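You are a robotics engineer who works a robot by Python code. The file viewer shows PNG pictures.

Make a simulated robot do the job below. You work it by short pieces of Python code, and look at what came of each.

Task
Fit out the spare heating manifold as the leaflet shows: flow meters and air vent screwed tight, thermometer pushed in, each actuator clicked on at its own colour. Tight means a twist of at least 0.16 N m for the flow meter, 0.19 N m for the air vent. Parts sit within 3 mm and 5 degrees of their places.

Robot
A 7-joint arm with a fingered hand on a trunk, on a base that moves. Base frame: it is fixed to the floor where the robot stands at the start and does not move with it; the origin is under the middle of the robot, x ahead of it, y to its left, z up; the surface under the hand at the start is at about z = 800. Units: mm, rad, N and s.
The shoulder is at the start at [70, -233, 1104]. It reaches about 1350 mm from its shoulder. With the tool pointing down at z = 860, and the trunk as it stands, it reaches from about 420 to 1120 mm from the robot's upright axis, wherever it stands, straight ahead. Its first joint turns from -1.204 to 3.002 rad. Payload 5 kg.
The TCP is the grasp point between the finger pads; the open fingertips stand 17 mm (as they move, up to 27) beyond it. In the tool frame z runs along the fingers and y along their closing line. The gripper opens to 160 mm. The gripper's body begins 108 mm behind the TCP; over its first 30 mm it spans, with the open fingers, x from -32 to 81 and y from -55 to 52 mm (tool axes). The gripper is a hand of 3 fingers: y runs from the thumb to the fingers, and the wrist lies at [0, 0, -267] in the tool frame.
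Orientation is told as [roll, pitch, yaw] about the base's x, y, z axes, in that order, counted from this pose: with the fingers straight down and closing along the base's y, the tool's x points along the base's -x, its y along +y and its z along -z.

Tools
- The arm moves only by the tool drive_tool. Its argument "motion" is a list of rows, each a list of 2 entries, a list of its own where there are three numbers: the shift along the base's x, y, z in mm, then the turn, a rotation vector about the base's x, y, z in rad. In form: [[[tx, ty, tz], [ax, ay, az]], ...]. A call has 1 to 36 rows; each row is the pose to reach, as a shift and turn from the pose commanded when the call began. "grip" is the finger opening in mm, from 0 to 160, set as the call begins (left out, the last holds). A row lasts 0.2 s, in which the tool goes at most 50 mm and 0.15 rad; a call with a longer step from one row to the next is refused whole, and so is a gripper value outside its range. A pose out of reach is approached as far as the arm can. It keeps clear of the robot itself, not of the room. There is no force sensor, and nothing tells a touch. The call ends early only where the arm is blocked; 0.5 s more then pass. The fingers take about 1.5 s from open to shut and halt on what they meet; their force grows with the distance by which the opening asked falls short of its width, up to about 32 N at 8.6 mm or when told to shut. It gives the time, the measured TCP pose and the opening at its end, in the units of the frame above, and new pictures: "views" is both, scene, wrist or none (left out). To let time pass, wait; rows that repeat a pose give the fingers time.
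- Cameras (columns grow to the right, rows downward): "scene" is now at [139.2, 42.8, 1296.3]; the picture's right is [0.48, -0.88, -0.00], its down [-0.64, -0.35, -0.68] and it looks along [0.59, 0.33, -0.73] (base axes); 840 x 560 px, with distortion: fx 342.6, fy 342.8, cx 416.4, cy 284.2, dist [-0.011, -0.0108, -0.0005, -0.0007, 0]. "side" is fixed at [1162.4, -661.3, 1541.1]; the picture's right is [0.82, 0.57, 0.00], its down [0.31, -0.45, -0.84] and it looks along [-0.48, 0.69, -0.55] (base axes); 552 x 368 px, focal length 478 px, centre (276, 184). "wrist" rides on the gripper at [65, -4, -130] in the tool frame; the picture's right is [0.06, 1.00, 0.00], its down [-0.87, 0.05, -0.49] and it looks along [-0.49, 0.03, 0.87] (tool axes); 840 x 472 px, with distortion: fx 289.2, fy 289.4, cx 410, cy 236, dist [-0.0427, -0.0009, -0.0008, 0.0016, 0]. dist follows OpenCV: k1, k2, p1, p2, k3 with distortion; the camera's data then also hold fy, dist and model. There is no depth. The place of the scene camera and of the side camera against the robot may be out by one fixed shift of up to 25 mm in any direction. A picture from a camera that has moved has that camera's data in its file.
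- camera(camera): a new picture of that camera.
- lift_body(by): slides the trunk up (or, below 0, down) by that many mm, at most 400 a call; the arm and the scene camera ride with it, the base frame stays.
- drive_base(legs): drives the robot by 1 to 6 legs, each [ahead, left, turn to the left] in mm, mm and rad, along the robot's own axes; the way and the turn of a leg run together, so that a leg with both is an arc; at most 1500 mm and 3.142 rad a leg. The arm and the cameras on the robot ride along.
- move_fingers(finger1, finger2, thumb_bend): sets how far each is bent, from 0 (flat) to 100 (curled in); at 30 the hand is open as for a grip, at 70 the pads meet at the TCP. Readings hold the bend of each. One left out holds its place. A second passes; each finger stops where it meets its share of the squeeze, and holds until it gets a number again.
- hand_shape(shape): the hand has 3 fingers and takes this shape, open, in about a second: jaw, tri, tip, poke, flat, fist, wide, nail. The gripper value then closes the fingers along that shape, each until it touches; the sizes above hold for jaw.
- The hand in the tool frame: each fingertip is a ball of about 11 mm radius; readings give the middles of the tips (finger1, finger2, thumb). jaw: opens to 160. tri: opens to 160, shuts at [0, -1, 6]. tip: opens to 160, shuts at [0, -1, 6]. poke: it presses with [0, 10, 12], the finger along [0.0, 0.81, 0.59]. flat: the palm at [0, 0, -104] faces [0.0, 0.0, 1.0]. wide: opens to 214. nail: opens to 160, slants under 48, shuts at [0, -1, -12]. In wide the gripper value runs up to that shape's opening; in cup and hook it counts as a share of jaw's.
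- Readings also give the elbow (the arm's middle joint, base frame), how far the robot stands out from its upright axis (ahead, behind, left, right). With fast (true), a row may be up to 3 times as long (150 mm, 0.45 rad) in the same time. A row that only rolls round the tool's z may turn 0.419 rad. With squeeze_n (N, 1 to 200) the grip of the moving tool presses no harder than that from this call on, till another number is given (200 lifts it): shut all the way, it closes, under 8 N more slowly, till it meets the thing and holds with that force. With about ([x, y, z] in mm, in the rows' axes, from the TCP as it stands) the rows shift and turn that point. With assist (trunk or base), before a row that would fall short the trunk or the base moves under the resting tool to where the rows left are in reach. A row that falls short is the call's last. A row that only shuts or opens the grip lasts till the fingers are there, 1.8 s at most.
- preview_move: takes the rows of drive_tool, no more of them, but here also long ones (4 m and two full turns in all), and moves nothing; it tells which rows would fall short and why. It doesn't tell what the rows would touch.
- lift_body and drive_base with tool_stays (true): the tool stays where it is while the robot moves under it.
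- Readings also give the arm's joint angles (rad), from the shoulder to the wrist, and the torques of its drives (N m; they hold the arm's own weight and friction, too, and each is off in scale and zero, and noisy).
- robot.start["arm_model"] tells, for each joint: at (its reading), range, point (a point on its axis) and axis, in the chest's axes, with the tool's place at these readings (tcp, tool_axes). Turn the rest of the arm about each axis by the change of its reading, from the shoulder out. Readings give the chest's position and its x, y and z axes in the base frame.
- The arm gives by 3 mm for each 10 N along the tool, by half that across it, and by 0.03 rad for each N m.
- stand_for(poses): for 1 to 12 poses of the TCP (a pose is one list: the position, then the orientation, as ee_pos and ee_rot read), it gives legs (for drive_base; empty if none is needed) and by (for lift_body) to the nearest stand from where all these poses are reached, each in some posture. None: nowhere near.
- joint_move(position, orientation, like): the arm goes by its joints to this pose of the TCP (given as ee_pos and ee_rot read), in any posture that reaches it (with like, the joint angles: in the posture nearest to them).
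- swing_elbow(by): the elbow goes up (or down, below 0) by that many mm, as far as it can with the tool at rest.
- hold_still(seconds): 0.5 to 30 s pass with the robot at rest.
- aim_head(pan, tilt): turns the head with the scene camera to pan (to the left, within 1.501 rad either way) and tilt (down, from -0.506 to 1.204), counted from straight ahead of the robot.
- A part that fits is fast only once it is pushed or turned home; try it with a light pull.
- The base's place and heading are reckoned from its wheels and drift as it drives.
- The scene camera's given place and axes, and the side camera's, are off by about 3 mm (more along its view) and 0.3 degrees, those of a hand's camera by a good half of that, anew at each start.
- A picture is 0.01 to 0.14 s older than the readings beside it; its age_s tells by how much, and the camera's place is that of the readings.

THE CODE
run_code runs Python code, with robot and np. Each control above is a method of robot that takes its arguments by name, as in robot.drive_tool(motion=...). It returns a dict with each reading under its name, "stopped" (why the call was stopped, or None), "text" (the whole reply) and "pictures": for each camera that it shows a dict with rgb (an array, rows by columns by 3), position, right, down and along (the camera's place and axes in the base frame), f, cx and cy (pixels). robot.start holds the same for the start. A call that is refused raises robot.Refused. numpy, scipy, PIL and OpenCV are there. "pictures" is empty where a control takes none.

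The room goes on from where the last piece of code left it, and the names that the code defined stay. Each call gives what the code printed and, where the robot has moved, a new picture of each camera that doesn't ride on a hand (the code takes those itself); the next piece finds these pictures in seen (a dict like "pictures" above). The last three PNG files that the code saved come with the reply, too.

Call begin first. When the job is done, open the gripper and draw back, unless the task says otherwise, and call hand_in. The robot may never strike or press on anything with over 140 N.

Request:
begin()

```text
The code runs in /workdir/runs/start0.
t: 0.0
ee_pos: [606.3, -69.9, 1175.0]
ee_rot: [0.001, 0.001, -0.001]
finger_gap: 159.6
shape: jaw
bend: [30.0, 30.0, 30.0]
fingertips: [[14.7, 89.3, 5.9], [-15.5, 89.5, 7.5], [0.5, -92.0, 4.8]]
joint angles: [2.499, 0.464, -1.862, 1.909, -1.461, 0.819, 1.365]
joint torques: [30.44, -12.55, 14.4, -14.19, 0.16, -0.27, 0.49]
elbow: [386.8, -453.3, 1513.4]
trunk travel left (down, up): [-494.0, 446.0]
robot x, y, heading: [-3.7, 0.2, -0.001]
stands out: [666.0, 280.0, 280.0, 543.0]
chest position: [3.6, -2.2, 1104.5]
chest axes: [[1.0, 0.0, -0.0036], [0.0, 1.0, 0.0029], [0.0036, -0.0029, 1.0]]
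head pan, tilt: [0.504, 0.822]
at 0 s; pictures: scene, side
```

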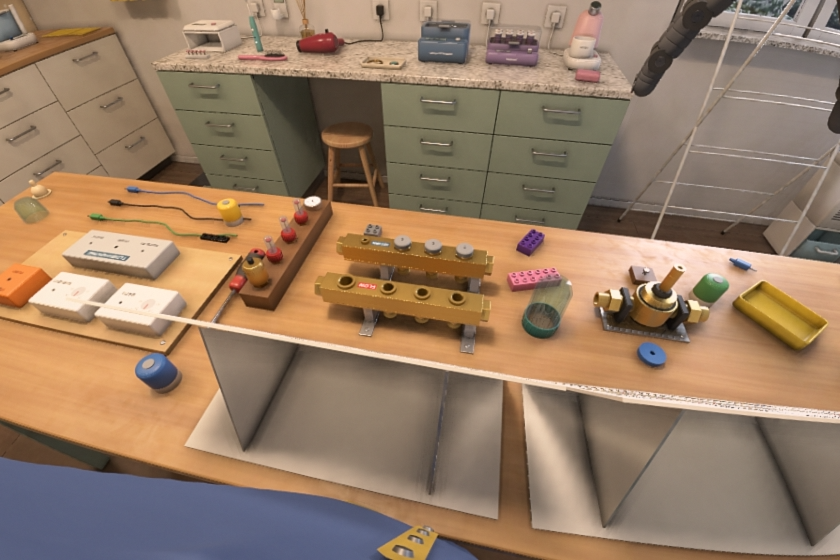

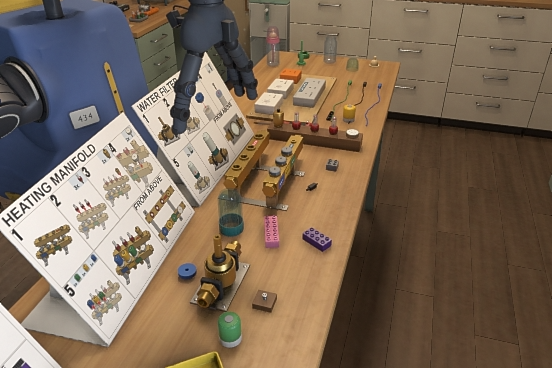

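```python
import numpy as np, cv2, json
from PIL import Image
print({k:(v if k not in('pictures',) else list(v.keys())) for k,v in robot.start.items() if k!='text'})
def save(img,name,scale=1,crop=None):
    if crop is not None:
        x0,y0,x1,y1=crop; img=img[y0:y1,x0:x1]
    if scale!=1: img=cv2.resize(img,None,fx=scale,fy=scale,interpolation=cv2.INTER_CUBIC)
    Image.fromarray(img).save(name)
r=robot.camera(camera='wrist'); w=r['pictures']['wrist']
print({k:v for k,v in w.items() if k!='rgb'})
save(w['rgb'],'w.png',1.5)
s=robot.start['pictures']['side']; print({k:v for k,v in s.items() if k!='rgb'})
save(s['rgb'],'side.png',4,(0,50,300,368))
sc=robot.start['pictures']['scene'];print({k:v for k,v in sc.items() if k!='rgb'})
save(sc['rgb'],'sc.png',3,(100,150,560,420))
```

```text
{'stopped': None, 't': 0.0, 'ee_pos': [606.3, -69.9, 1175.0], 'ee_rot': [0.001, 0.001, -0.001], 'finger_gap': 159.6, 'shape': 'jaw', 'bend': [30.0, 30.0, 30.0], 'fingertips': [[14.7, 89.3, 5.9], [-15.5, 89.5, 7.5], [0.5, -92.0, 4.8]], 'joint angles': [2.499, 0.464, -1.862, 1.909, -1.461, 0.819, 1.365], 'joint torques': [30.44, -12.55, 14.4, -14.19, 0.16, -0.27, 0.49], 'elbow': [386.8, -453.3, 1513.4], 'trunk travel left (down, up)': [-494.0, 446.0], 'robot x, y, heading': [-3.7, 0.2, -0.001], 'stands out': [666.0, 280.0, 280.0, 543.0], 'chest position': [3.6, -2.2, 1104.5], 'chest axes': [[1.0, 0.0, -0.0036], [0.0, 1.0, 0.0029], [0.0036, -0.0029, 1.0]], 'head pan, tilt': [0.504, 0.822], 'pictures': ['scene', 'wrist', 'side'], 'arm_model': {'at': [2.49949, 0.46478, -1.86296, 1.90939, -1.46032, 0.81856, 1.36485], 'range': [[-1.15192, 2.96706], [-0.40143, 2.56563], [-2.56563, 2.56563], [0.03491, 2.51327], [-1.46608, 1.46608], [-2.00713, 2.00713], [-3.00197, 3.00197]], 'point': [[66.0, -142.0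, 1.2], [66.0, -230.0, 1.5], [155.8, -305.1, 122.6], [383.5, -448.2, 411.8], [528.4, -47.7, 406.3], [596.1, -62.1, 342.4], [596.5, -62.4, 287.5]], 'axis': [[0.0, -1.0, 0.0029], [0.803, -0.0018, -0.5959], [0.5327, -0.446, 0.7192], [-0.6921, 0.2595, 0.6736], [0.6643, -0.1361, 0.735], [0.2044, 0.9789, -0.0034], [0.0062, -0.0048, -1.0]], 'slides': [False, False, False, False, False, False, False], 'tcp': [597.8, -63.4, 75.7], 'tool_axes': [[-1.0, -0.0001, -0.0062], [-0.0001, 1.0, -0.0048], [0.0062, -0.0048, -1.0]]}}
{'position': array([ 541.9,  -73.8, 1304.9]), 'right': array([-0.0631,  0.998 ,  0.0012]), 'down': array([0.8696, 0.0544, 0.4907]), 'along': array([ 0.4897,  0.0319, -0.8713]), 'f': 289.2, 'cx': 410.0, 'cy': 236.0, 'fy': 289.4, 'dist': array([-0.0427, -0.0009, -0.0008,  0.0016,  0.    ]), 'model': 'radial', 'age_s': 0.045}
{'position': array([1162.4, -661.3, 1541.1]), 'right': array([0.8203, 0.572 , 0.    ]), 'down': array([ 0.3135, -0.4495, -0.8365]), 'along': array([-0.4785,  0.6861, -0.548 ]), 'f': 478.4, 'cx': 276.0, 'cy': 184.0, 'age_s': 0.093}
{'position': array([ 139.2,   42.8, 1296.3]), 'right': array([ 0.4832, -0.8755, -0.0043]), 'down': array([-0.6437, -0.3519, -0.6796]), 'along': array([ 0.5935,  0.3312, -0.7335]), 'f': 342.6, 'cx': 416.4, 'cy': 284.2, 'fy': 342.8, 'dist': array([-0.011 , -0.0108, -0.0005, -0.0007,  0.    ]), 'model': 'radial', 'age_s': 0.043}
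at 0 s; pictures: w.png, side.png, sc.png
```

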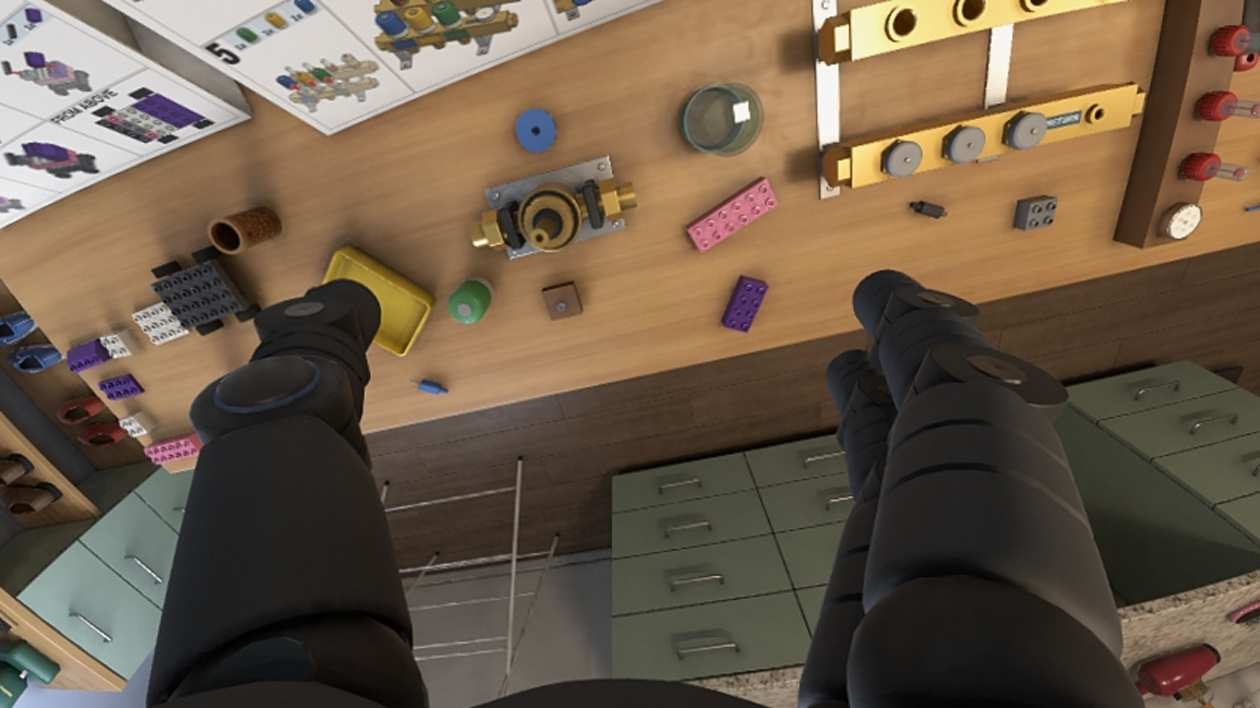

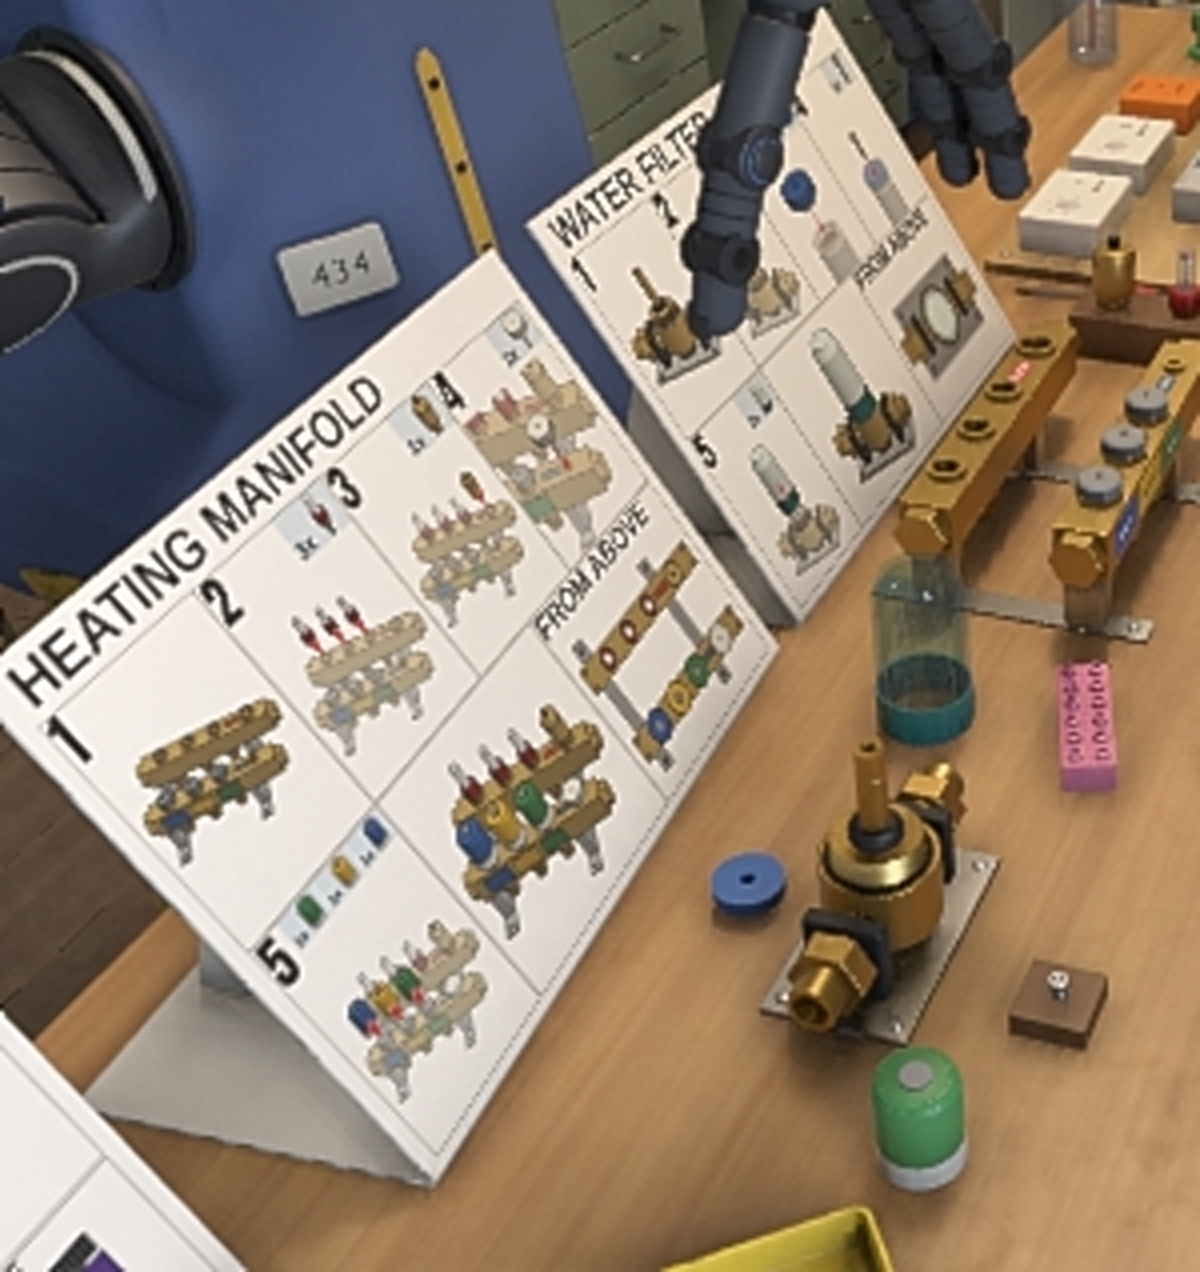

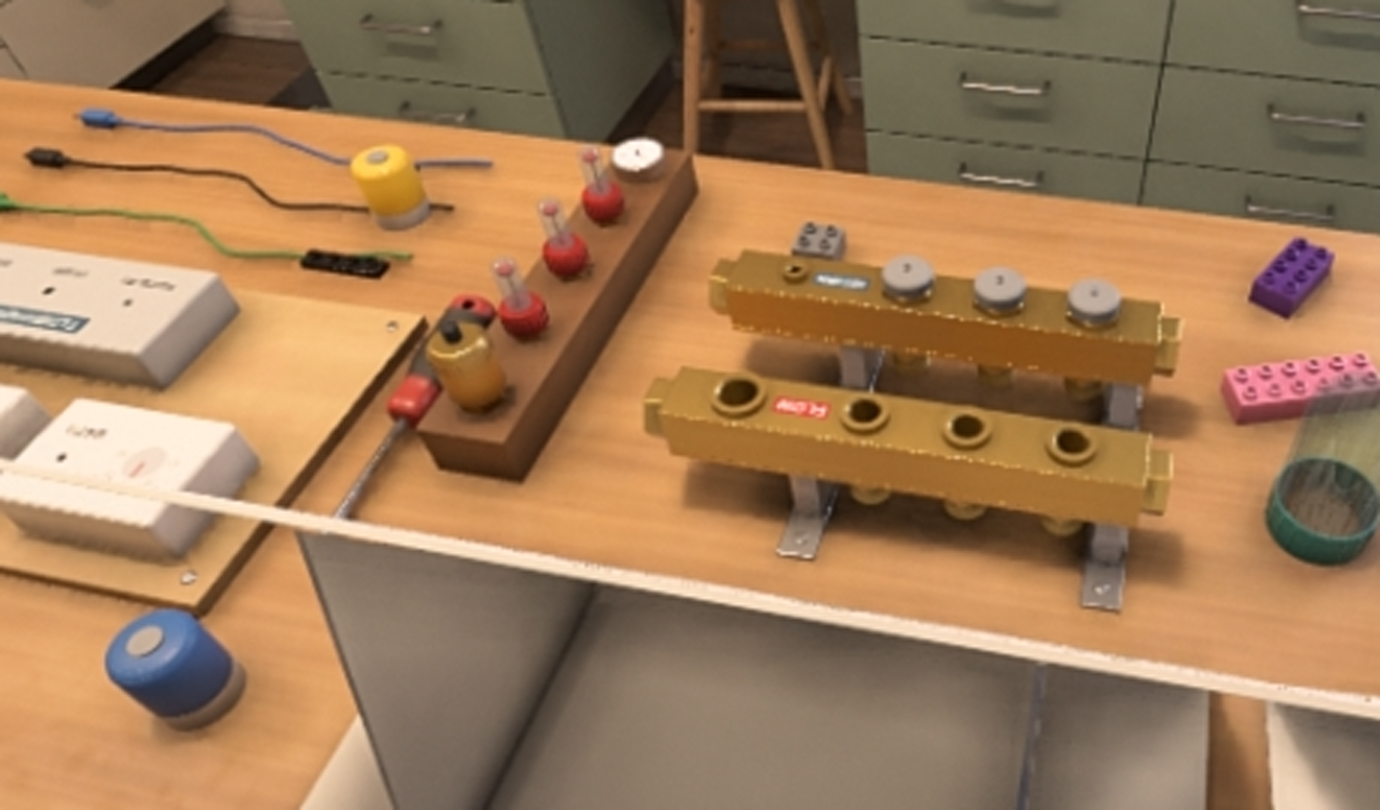

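```python
from scipy.spatial.transform import Rotation as Rot
import time
R0=np.diag([-1.,1,-1])
def Rof(rpy): return Rot.from_euler('xyz',rpy).as_matrix()@R0
def rpyof(R): return Rot.from_matrix(R@R0.T).as_euler('xyz')
def Kd(c):
    K=np.array([[c['f'],0,c['cx']],[0,c.get('fy',c['f']),c['cy']],[0,0,1.]]); d=np.array(c.get('dist',np.zeros(5)),float)
    return K,d
def Rc(c):
    M=np.array([c['right'],c['down'],c['along']],float)
    U,S,Vt=np.linalg.svd(M); return U@Vt
def ray(c,uv):
    K,d=Kd(c); p=cv2.undistortPointsIter(np.array([[uv]],float),K,d,None,None,(3,50,1e-9))[0,0]
    v=Rc(c).T@np.array([p[0],p[1],1.]); return np.array(c['position'],float),v/np.linalg.norm(v)
def onz(c,uv,z):
    o,v=ray(c,uv); return o+v*(z-o[2])/v[2]
def proj(c,P):
    K,d=Kd(c); P=np.atleast_2d(np.array(P,float)); Q=(P-np.array(c['position']))@Rc(c).T
    uv,_=cv2.projectPoints(Q,np.zeros(3),np.zeros(3),K,d); return uv[:,0,:]
def tri(obs):
    A=np.zeros((3,3));b=np.zeros(3);rs=[]
    for c,uv in obs:
        o,v=ray(c,uv); M=np.eye(3)-np.outer(v,v);A+=M;b+=M@o;rs.append((o,M))
    P=np.linalg.solve(A,b); return P,[round(float(np.linalg.norm(M@(P-o))),2) for o,M in rs]
np.set_printoptions(precision=2,suppress=True,linewidth=160)
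sc0=sc; sd0=s; w0=w
def scp(x,y): return (100+x/3-0.33,150+y/3-0.33)
def wp(x,y): return (x/1.5-.17,y/1.5-.17)
def sp(x,y): return (x/4-.375,50+y/4-.375)
for n,a,b,c in [('port1',(1070,443),(902,20),(945,465)),('port2',(966,427),(970,8),(976,424)),('valve1',(1093,294),(902,159),(1098,478)),('valve2',(998,281),(964,144),(1123,437)),('valve3',(907,268),(1026,130),(1146,398))]:
    print(n,tri([(sc0,scp(*a)),(w0,wp(*b))]),tri([(sd0,sp(*c)),(w0,wp(*b))]))
print('thermo',tri([(sc0,scp(637,154)),(w0,wp(1184,221))]))
print('foot',tri([(sd0,sp(1135,628)),(w0,wp(829,188))]))
print('green',tri([(sc0,(714,278)),(w0,wp(464,309))]), tri([(sd0,sp(914,1075)),(w0,wp(464,309))]))
for n,uv,z in [('blue',scp(146,640),850),('yellow',scp(377,156),850),('vent',scp(448,325),890),('fm1',scp(504,265),890),('fm2',scp(550,207),890),('fm3',scp(591,155),890),('leafWFtopL',(204,325),1000),('leafWFtopR',(520,381),1000)]:
    print(n,onz(sc0,uv,z))
print('WFtopcorner',tri([(sc0,(520,381)),(sd0,sp(527,222))]))
print('HMtopcorner',tri([(sc0,(530,385)),(sd0,sp(494,252))]))
for n,p in [('HM bl',(432,1185)),('HM br',(778,650)),('WF bl',(797,622))]: print(n,onz(sd0,sp(*p),800))
```

```text
port1 (array([461.31, 149.12, 900.59]), [5.91, 5.91]) (array([463.09, 149.6 , 897.09]), [5.82, 5.82])
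port2 (array([446.93, 201.43, 898.97]), [5.39, 5.39]) (array([449.21, 200.62, 898.81]), [5.59, 5.59])
valve1 (array([559.85, 180.07, 909.87]), [6.78, 6.78]) (array([561.99, 182.24, 903.88]), [6.24, 6.24])
valve2 (array([543.24, 231.4 , 909.88]), [7.51, 7.51]) (array([545.1 , 234.85, 902.57]), [6.59, 6.59])
valve3 (array([526.87, 281.96, 910.84]), [7.69, 7.69]) (array([528.27, 287.47, 902.09]), [6.66, 6.66])
thermo (array([587.97, 549.39, 868.22]), [6.1, 6.1])
foot (array([601.2 , 168.17, 811.71]), [5.69, 5.69])
green (array([ 738.53, -217.65,  875.54]), [6.83, 6.83]) (array([ 748.08, -227.11,  859.4 ]), [4.49, 4.49])
blue [169.99 515.94 850.  ]
yellow [515.88 756.45 850.  ]
vent [382.04 513.31 890.  ]
fm1 [437.73 524.9  890.  ]
fm2 [495.87 542.34 890.  ]
fm3 [554.55 560.16 890.  ]
leafWFtopL [ 217.72  347.18 1000.  ]
leafWFtopR [ 317.4    31.89 1000.  ]
WFtopcorner (array([ 268.51,   25.9 , 1070.06]), [10.43, 10.43])
HMtopcorner (array([ 268.94,    9.99, 1060.34]), [20.13, 20.13])
HM bl [ 572.85 -364.61  800.  ]
HM br [417.28  35.89 800.  ]
WF bl [406.19  66.   800.  ]
at 0 s; pictures: none, as the robot has not moved
```

```python
class S: pass
st=S(); st.p=np.array(robot.start['ee_pos'],float); st.R=Rof([0,0,0]); st.last=robot.start
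def show(r,full=False):
    print('t',r['t'],'pos',r['ee_pos'],'rot',r['ee_rot'],'gap',r['finger_gap'],'stopped',r['stopped'])
    print('   q',r['joint angles'],'tq',r['joint torques'])
    if full: print(r['text'])
def rows_to(p,R,step=35,astep=0.12,p0=None,R0_=None,n=None):
    pa=st.p if p0 is None else p0; Ra=st.R if R0_ is None else R0_
    rv=Rot.from_matrix(R@Ra.T).as_rotvec(); d=np.array(p,float)-pa
    if n is None: n=max(1,int(np.ceil(max(np.linalg.norm(d)/step,np.linalg.norm(rv)/astep))))
    return [(pa+d*k/n, Rot.from_rotvec(rv*k/n).as_matrix()@Ra) for k in range(1,n+1)]
def rel(poses):
    return [[[float(x) for x in (p-st.p)],[float(x) for x in Rot.from_matrix(R@st.R.T).as_rotvec()]] for p,R in poses]
def run(poses,views=None,**kw):
    r=None
    i=0
    while i<len(poses):
        ch=[]
        for p,R in poses[i:i+36]:
            if np.linalg.norm(Rot.from_matrix(R@st.R.T).as_rotvec())>3.0: break
            ch.append((p,R))
        i+=len(ch)
        k=dict(kw)
        if views and i>=len(poses): k['views']=views
        r=robot.drive_tool(motion=rel(ch),**k); st.last=r
        st.p,st.R=ch[-1][0].copy(),ch[-1][1].copy()
        if r['stopped']:
            print('STOPPED',r['text']); st.p=np.array(r['ee_pos'],float); st.R=Rof(r['ee_rot']); return r
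    return r
def go(p=None,rpy=None,R=None,step=35,astep=0.12,n=None,**kw):
    p=st.p if p is None else np.array(p,float)
    R=R if R is not None else (st.R if rpy is None else Rof(rpy))
    return run(rows_to(p,R,step,astep,n=n),**kw)
def prev(lst):
    r=robot.preview_move(motion=rel([(np.array(p,float),Rof(a)) for p,a in lst])); print(r['text']); return r
def wcam():
    return robot.camera(camera='wrist')['pictures']['wrist']
prev([([606,-70,1175],[0,0,1.5]),([640,-100,1100],[0,0,3.0])])
prev([([600,-100,1150],[0,0.9,0.37])])
prev([([600,-100,1050],[0,1.1,0.37])])
prev([([450,200,1100],[0,0,0]),([450,200,950],[0,0,0])])
prev([([450,200,1100],[0,0,0]),([400,520,950],[0,0,0])])
print(robot.stand_for(poses=[[450,200,920,0,0,0],[400,520,880,0,0,0],[590,550,850,0,0,0],[515,756,830,0,0,0]])['text'])
```

```text
every row is in reach
fingertips at the last pose, as now bent (base frame): [[641.0, -190.0, 1094.0], [611.0, -186.0, 1094.0], [652.0, -8.0, 1096.0]]
would fall short: row 1 (row 1: joint 3, 5 at its end (1 is at the shoulder); short by 16.0 mm and 0.419 rad; the last pose is in reach with the trunk moved by 300.0 mm; with assist the robot looks for a place from which the rows are in reach)
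fingertips at the last pose, as now bent (base frame): [[552.0, -21.0, 1158.0], [570.0, -14.0, 1134.0], [628.0, -186.0, 1147.0]]
would fall short: row 1 (row 1: joint 3, 5 at its end (1 is at the shoulder); short by 57.0 mm and 0.524 rad; no clear posture reaches the last pose from here; it does with the base 100.0 mm ahead and 0.0 to the left; it does with the tool turned by [0.105, 0.035, -0.227] rad about the base axes; with assist the robot looks for a place from which the rows are in reach)
fingertips at the last pose, as now bent (base frame): [[554.0, -20.0, 1061.0], [567.0, -15.0, 1034.0], [628.0, -187.0, 1048.0]]
every row is in reach
fingertips at the last pose, as now bent (base frame): [[434.0, 291.0, 944.0], [464.0, 291.0, 944.0], [449.0, 109.0, 946.0]]
would fall short: row 2 (row 2: the arm would meet the robot's body; short by 132.0 mm and 0.0 rad; no clear posture reaches the last pose from here; it does with the base 0.0 mm ahead and 100.0 to the left; it does with the tool turned by [0.192, 0.192, 0.0] rad about the base axes; with assist the robot looks for a place from which the rows are in reach)
fingertips at the last pose, as now bent (base frame): [[384.0, 611.0, 944.0], [414.0, 611.0, 944.0], [399.0, 429.0, 946.0]]
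legs: [[-75.0, 225.0, 0.0], [0.0, 0.0, 0.262]]
by: 0.0
at 0 s; pictures: scene, side
```

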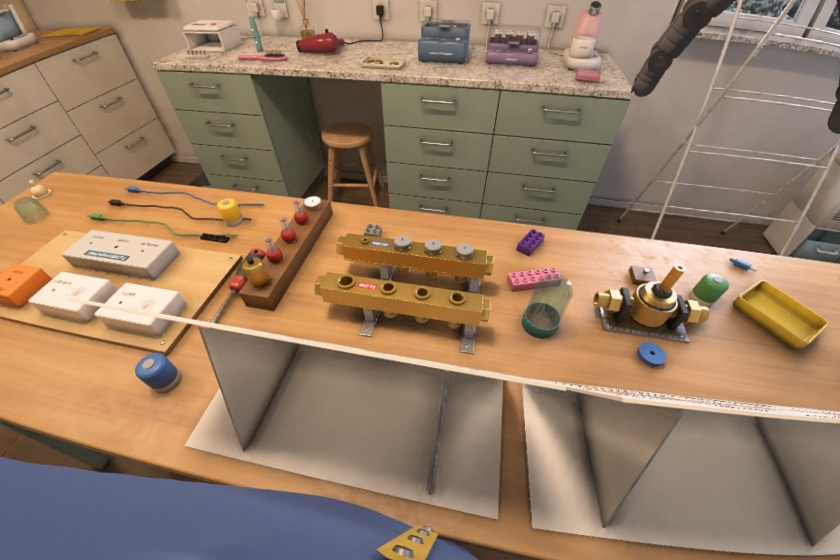

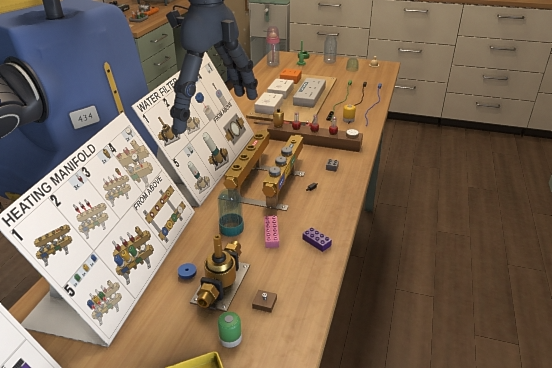

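```python
r=go([620,-90,1175],[0,0,1.7]); show(r)
r=go([640,-110,1150],[0,0,3.45],views='wrist'); show(r)
w=r['pictures']['wrist']; save(w['rgb'],'w.png',2)
```

```text
t 4.3 pos [619.4, -91.0, 1176.5] rot [0.002, 0.002, 1.697] gap 159.7 stopped None
   q [2.691, 0.407, -2.164, 1.918, -1.183, 0.916, -0.319] tq [27.44, -12.49, 12.39, -17.11, 0.09, -0.17, 0.48]
t 7.8 pos [638.6, -109.3, 1149.1] rot [0.003, -0.002, -2.832] gap 159.7 stopped None
   q [2.651, 0.431, -2.183, 1.918, -1.19, 0.866, -2.103] tq [30.32, -12.38, 13.3, -15.95, 0.15, -0.34, 0.46]
at 8 s; pictures: scene, side, w.png
```

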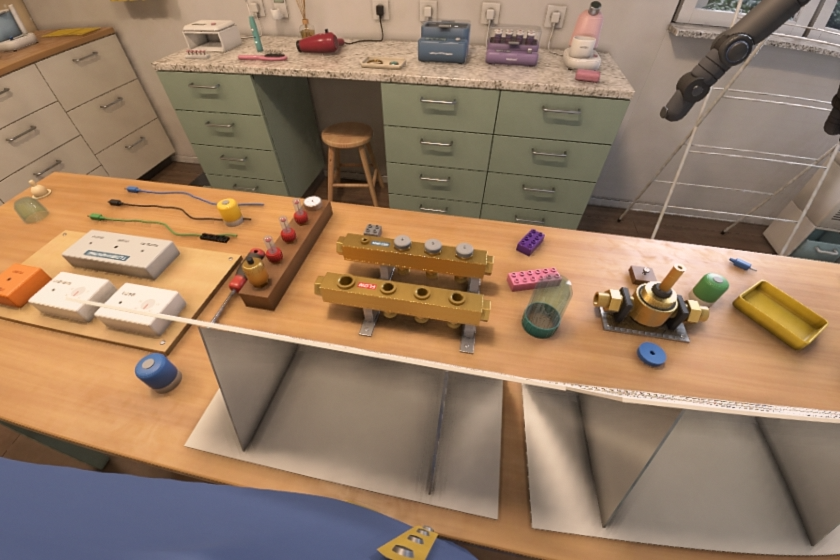

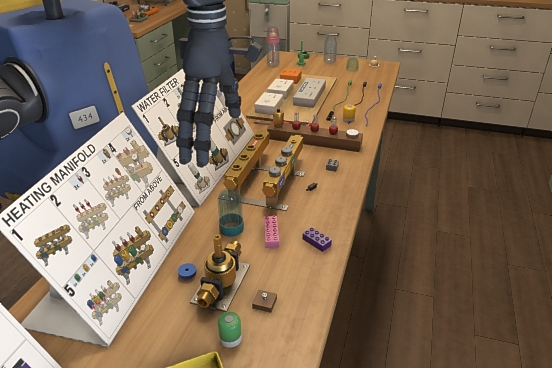

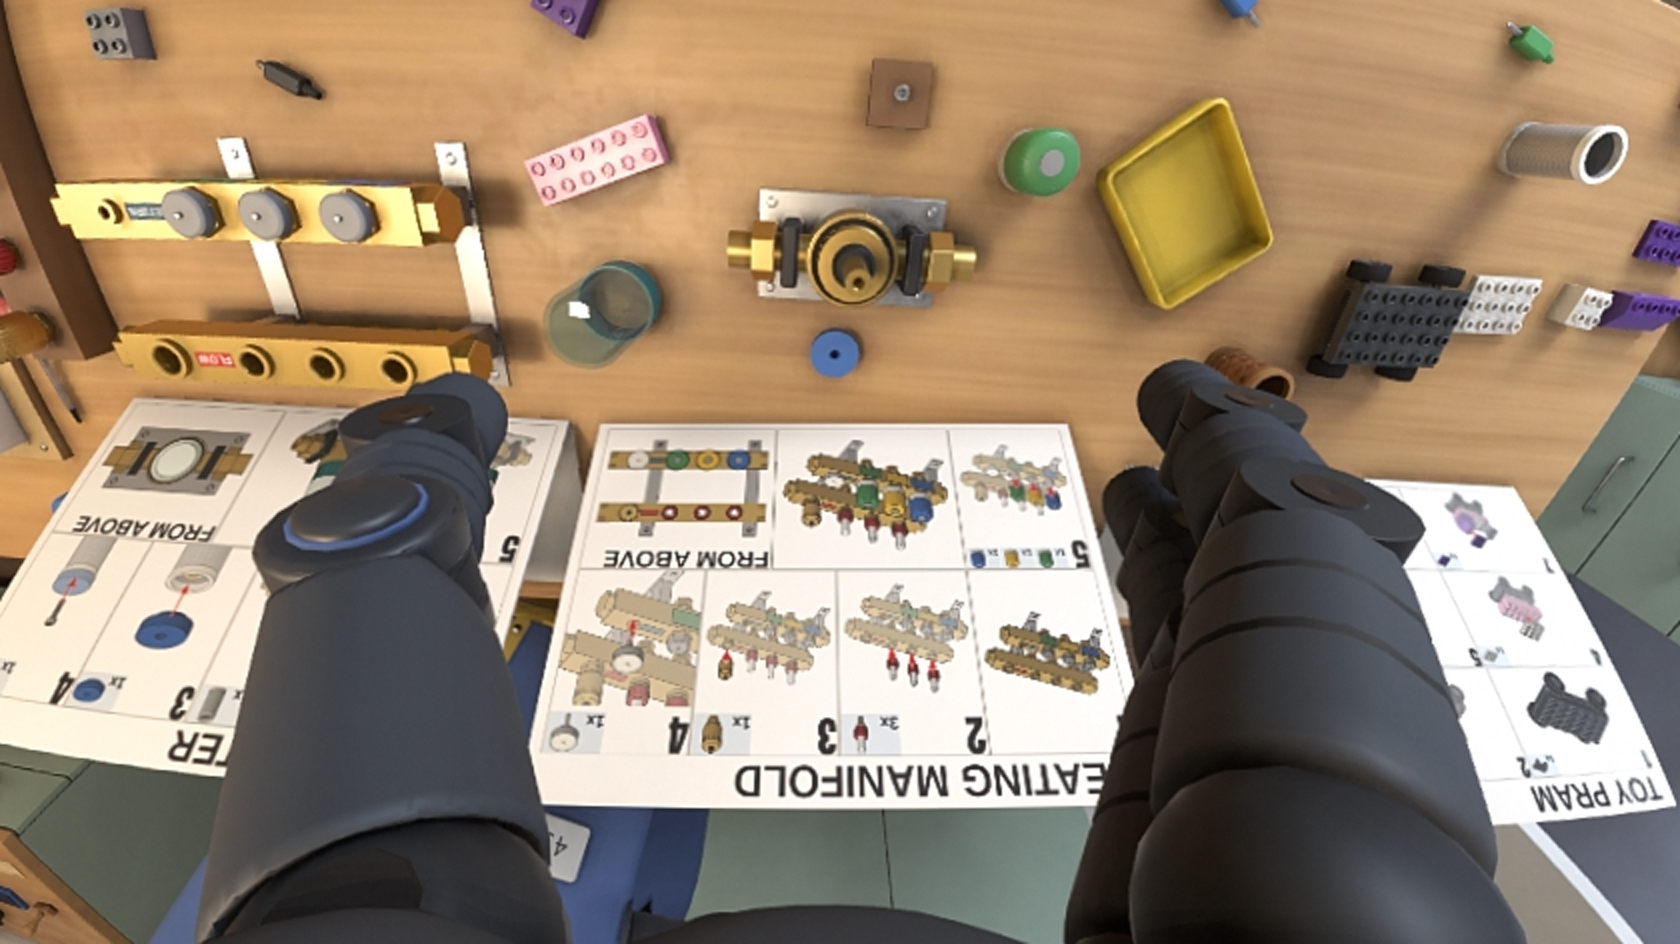

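```python
w1=w
def h(x,y): return (x/2-.25,y/2-.25)
print('HM bl',onz(w1,h(1068,424),800),'br',onz(w1,h(600,424),800))
print('filter post',tri([(w0,wp(541,235)),(w1,h(857,283))]))
print('green top',tri([(w0,wp(464,309)),(w1,h(1052,163))]))
print('screw',tri([(w0,wp(561,305)),(w1,h(902,92))]))
print('foot',tri([(w0,wp(829,188)),(w1,h(450,157))]))
print('disc',tri([(w0,wp(535,131)),(w1,h(835,354))]))
print('v1',tri([(w0,wp(902,159)),(w1,h(337,217))]))
print('p1',tri([(w0,wp(902,20)),(w1,h(396,369))]))
r=go([590,-130,1040],[0,0.15,3.45],views='wrist'); show(r)
w2=r['pictures']['wrist']; save(w2['rgb'][::-1,::-1].copy(),'w.png',2)
```

```text
HM bl [ 575.53 -378.26  800.  ] br [420.2  22.9 800. ]
filter post (array([ 640.67, -132.38,  923.3 ]), [0.1, 0.1])
green top (array([ 748.56, -232.58,  851.24]), [0.55, 0.55])
screw (array([ 752.3 , -125.62,  815.75]), [0.55, 0.55])
foot (array([599.01, 168.44, 804.63]), [1.95, 1.95])
disc (array([ 563.13, -152.9 ,  814.37]), [0.94, 0.94])
v1 (array([559.53, 183.09, 898.72]), [3.38, 3.38])
p1 (array([456.69, 155.21, 880.87]), [1.86, 1.86])
t 9.6 pos [590.2, -129.4, 1040.2] rot [-0.007, 0.15, -2.835] gap 159.7 stopped None
   q [2.539, 0.62, -2.072, 2.244, -1.119, 0.52, -1.862] tq [26.63, -18.4, 14.33, -13.66, 0.26, -0.55, 0.41]
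at 10 s; pictures: scene, side, w.png
```

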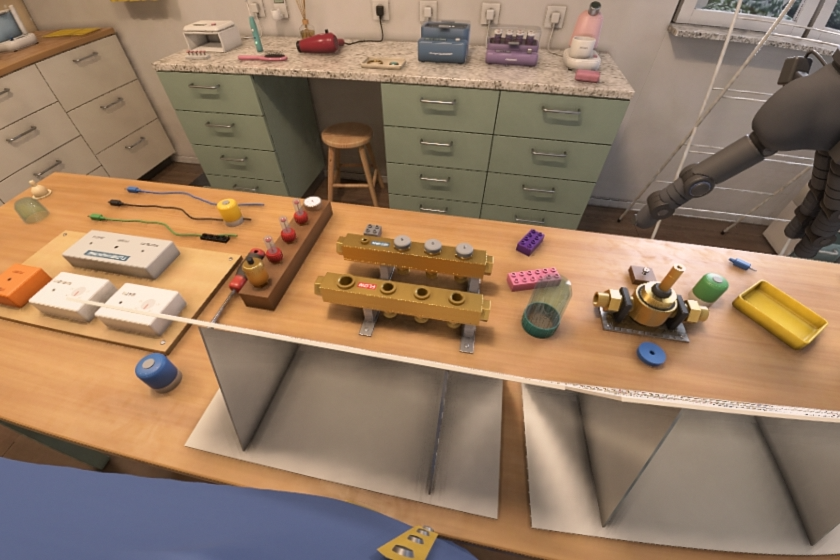

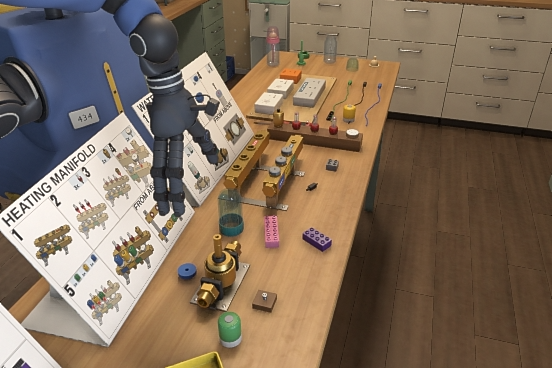

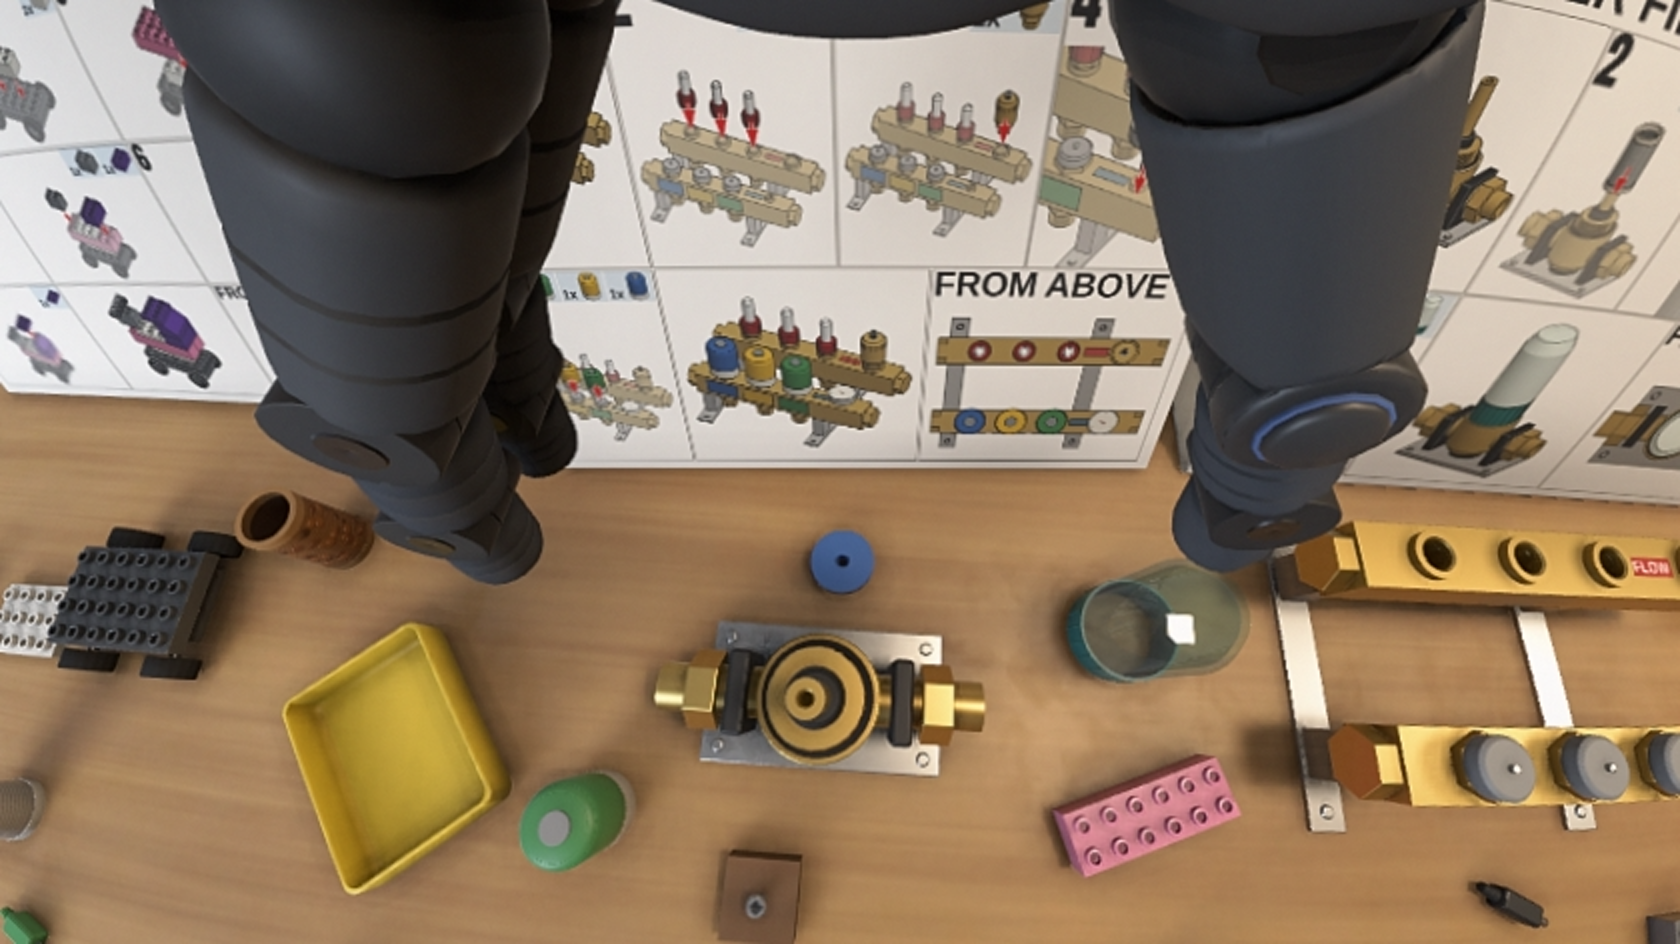

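```python
save(w2['rgb'][::-1,::-1].copy(),'a.png',5,(300,20,600,240))
save(w1['rgb'][::-1,::-1].copy(),'b.png',5,(270,65,580,265))
```

```text
at 10 s; pictures: a.png, b.png
```

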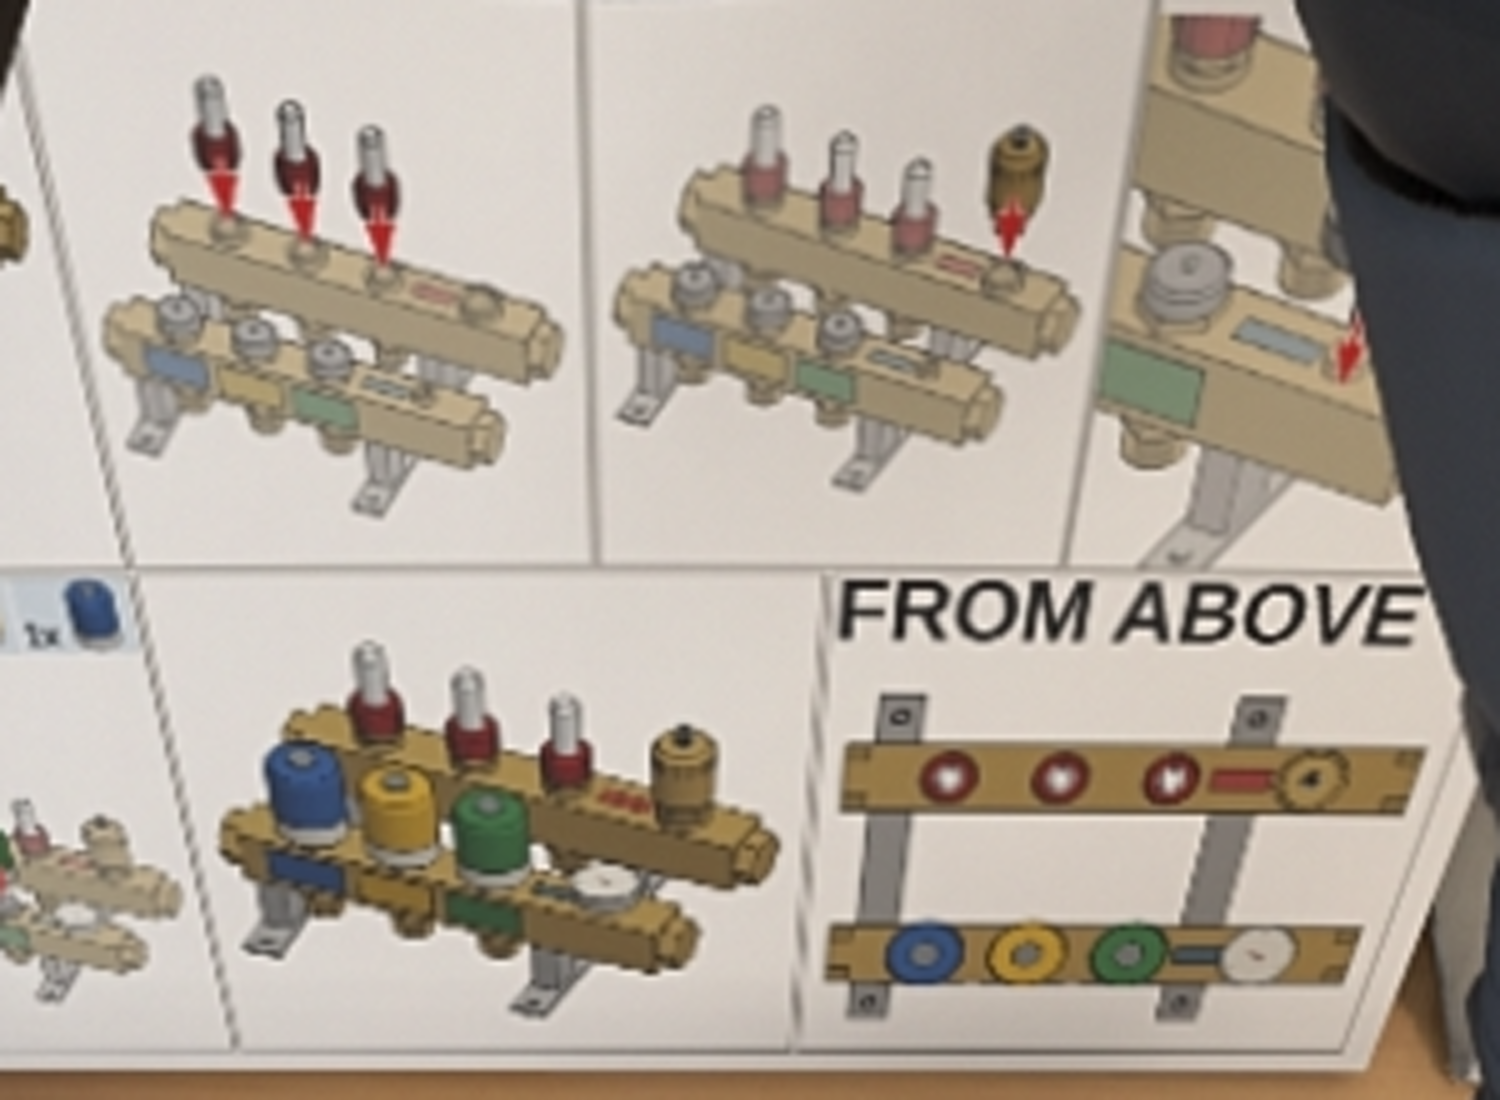

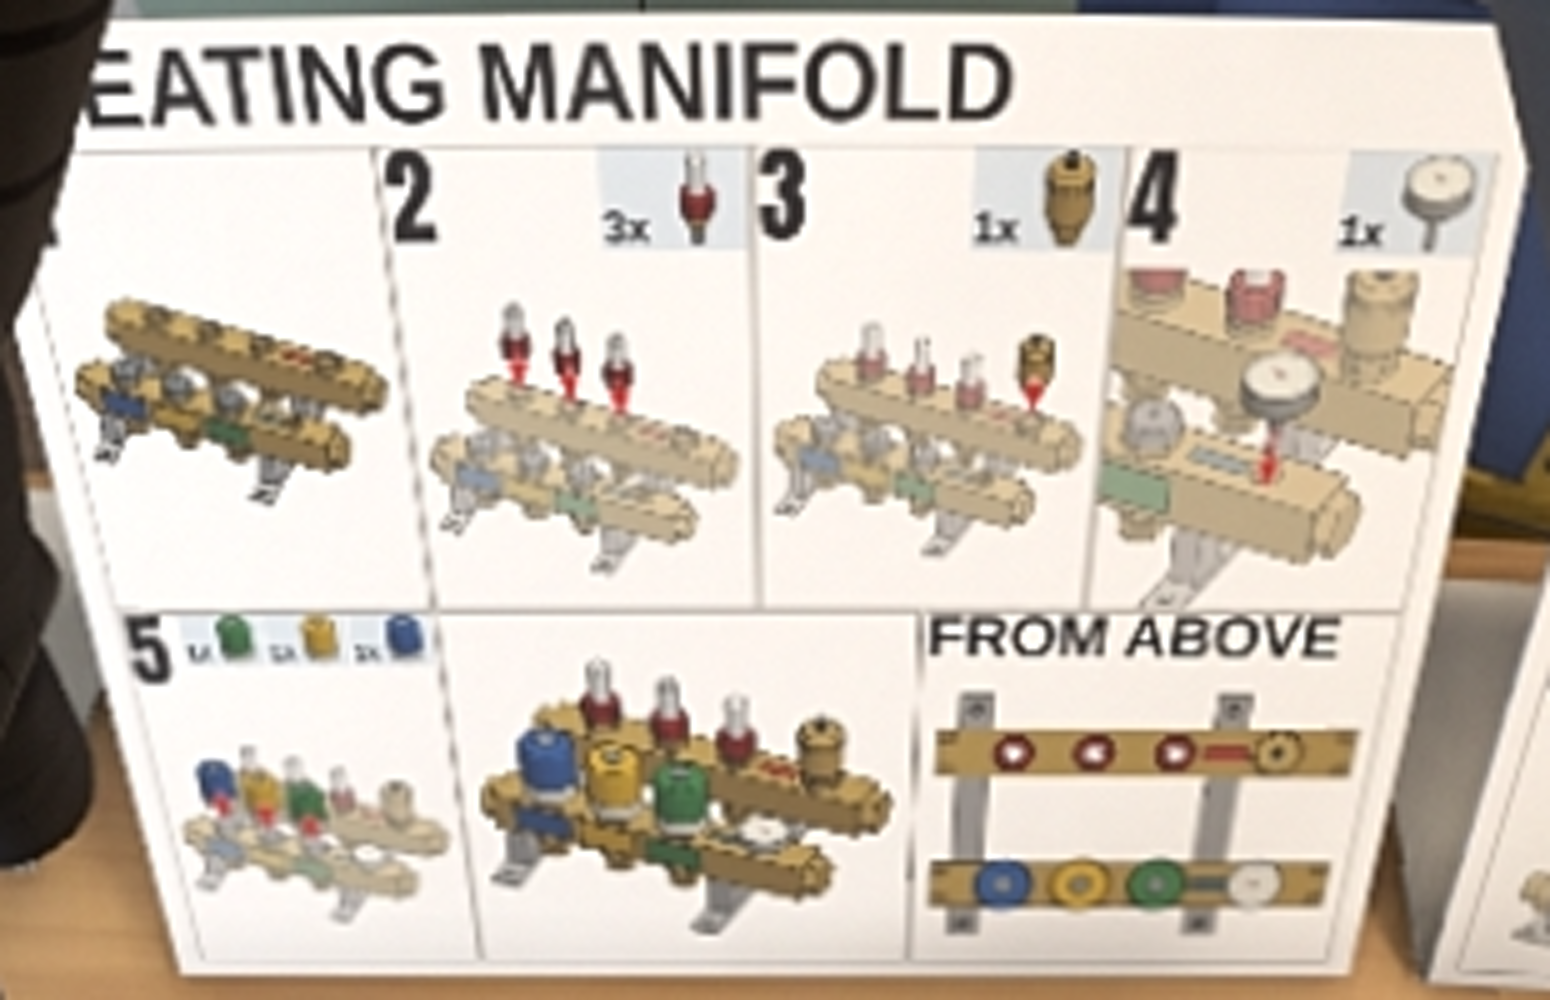

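```python
r=go([640,-90,1200],[0,0,3.0]); r=go([640,-70,1200],[0,0,1.5]); show(r)
for uv in [(0,395),(110,452),(540,552),(0,165),(55,173),(400,213),(800,257)]: print(uv,onz(sc0,uv,800))
r=robot.aim_head(pan=1.5,tilt=1.0); save(r['pictures']['scene']['rgb'],'a.png',1.5); scL=r['pictures']['scene']
r=robot.aim_head(pan=1.5,tilt=0.4); save(r['pictures']['scene']['rgb'],'b.png',1.5)
r=robot.aim_head(pan=-1.5,tilt=0.8); save(r['pictures']['scene']['rgb'],'c.png',1.5)
r=robot.aim_head(pan=0.8,tilt=0.9)
```

```text
t 14.9 pos [639.7, -69.4, 1200.1] rot [0.005, 0.002, 1.504] gap 159.7 stopped None
   q [2.655, 0.367, -2.117, 1.817, -1.279, 0.939, -0.201] tq [29.7, -10.26, 12.34, -15.82, 0.16, -0.21, 0.55]
(0, 395) [ 12.76 730.91 800.  ]
(110, 452) [ 59.43 485.91 800.  ]
(540, 552) [240.26 -62.24 800.  ]
(0, 165) [ 356.96 1678.09  800.  ]
(55, 173) [ 419.17 1427.48  800.  ]
(400, 213) [729.29 416.74 800.  ]
(800, 257) [1016.89 -435.5   800.  ]
at 24 s; pictures: scene, side, a.png, b.png, c.png
```

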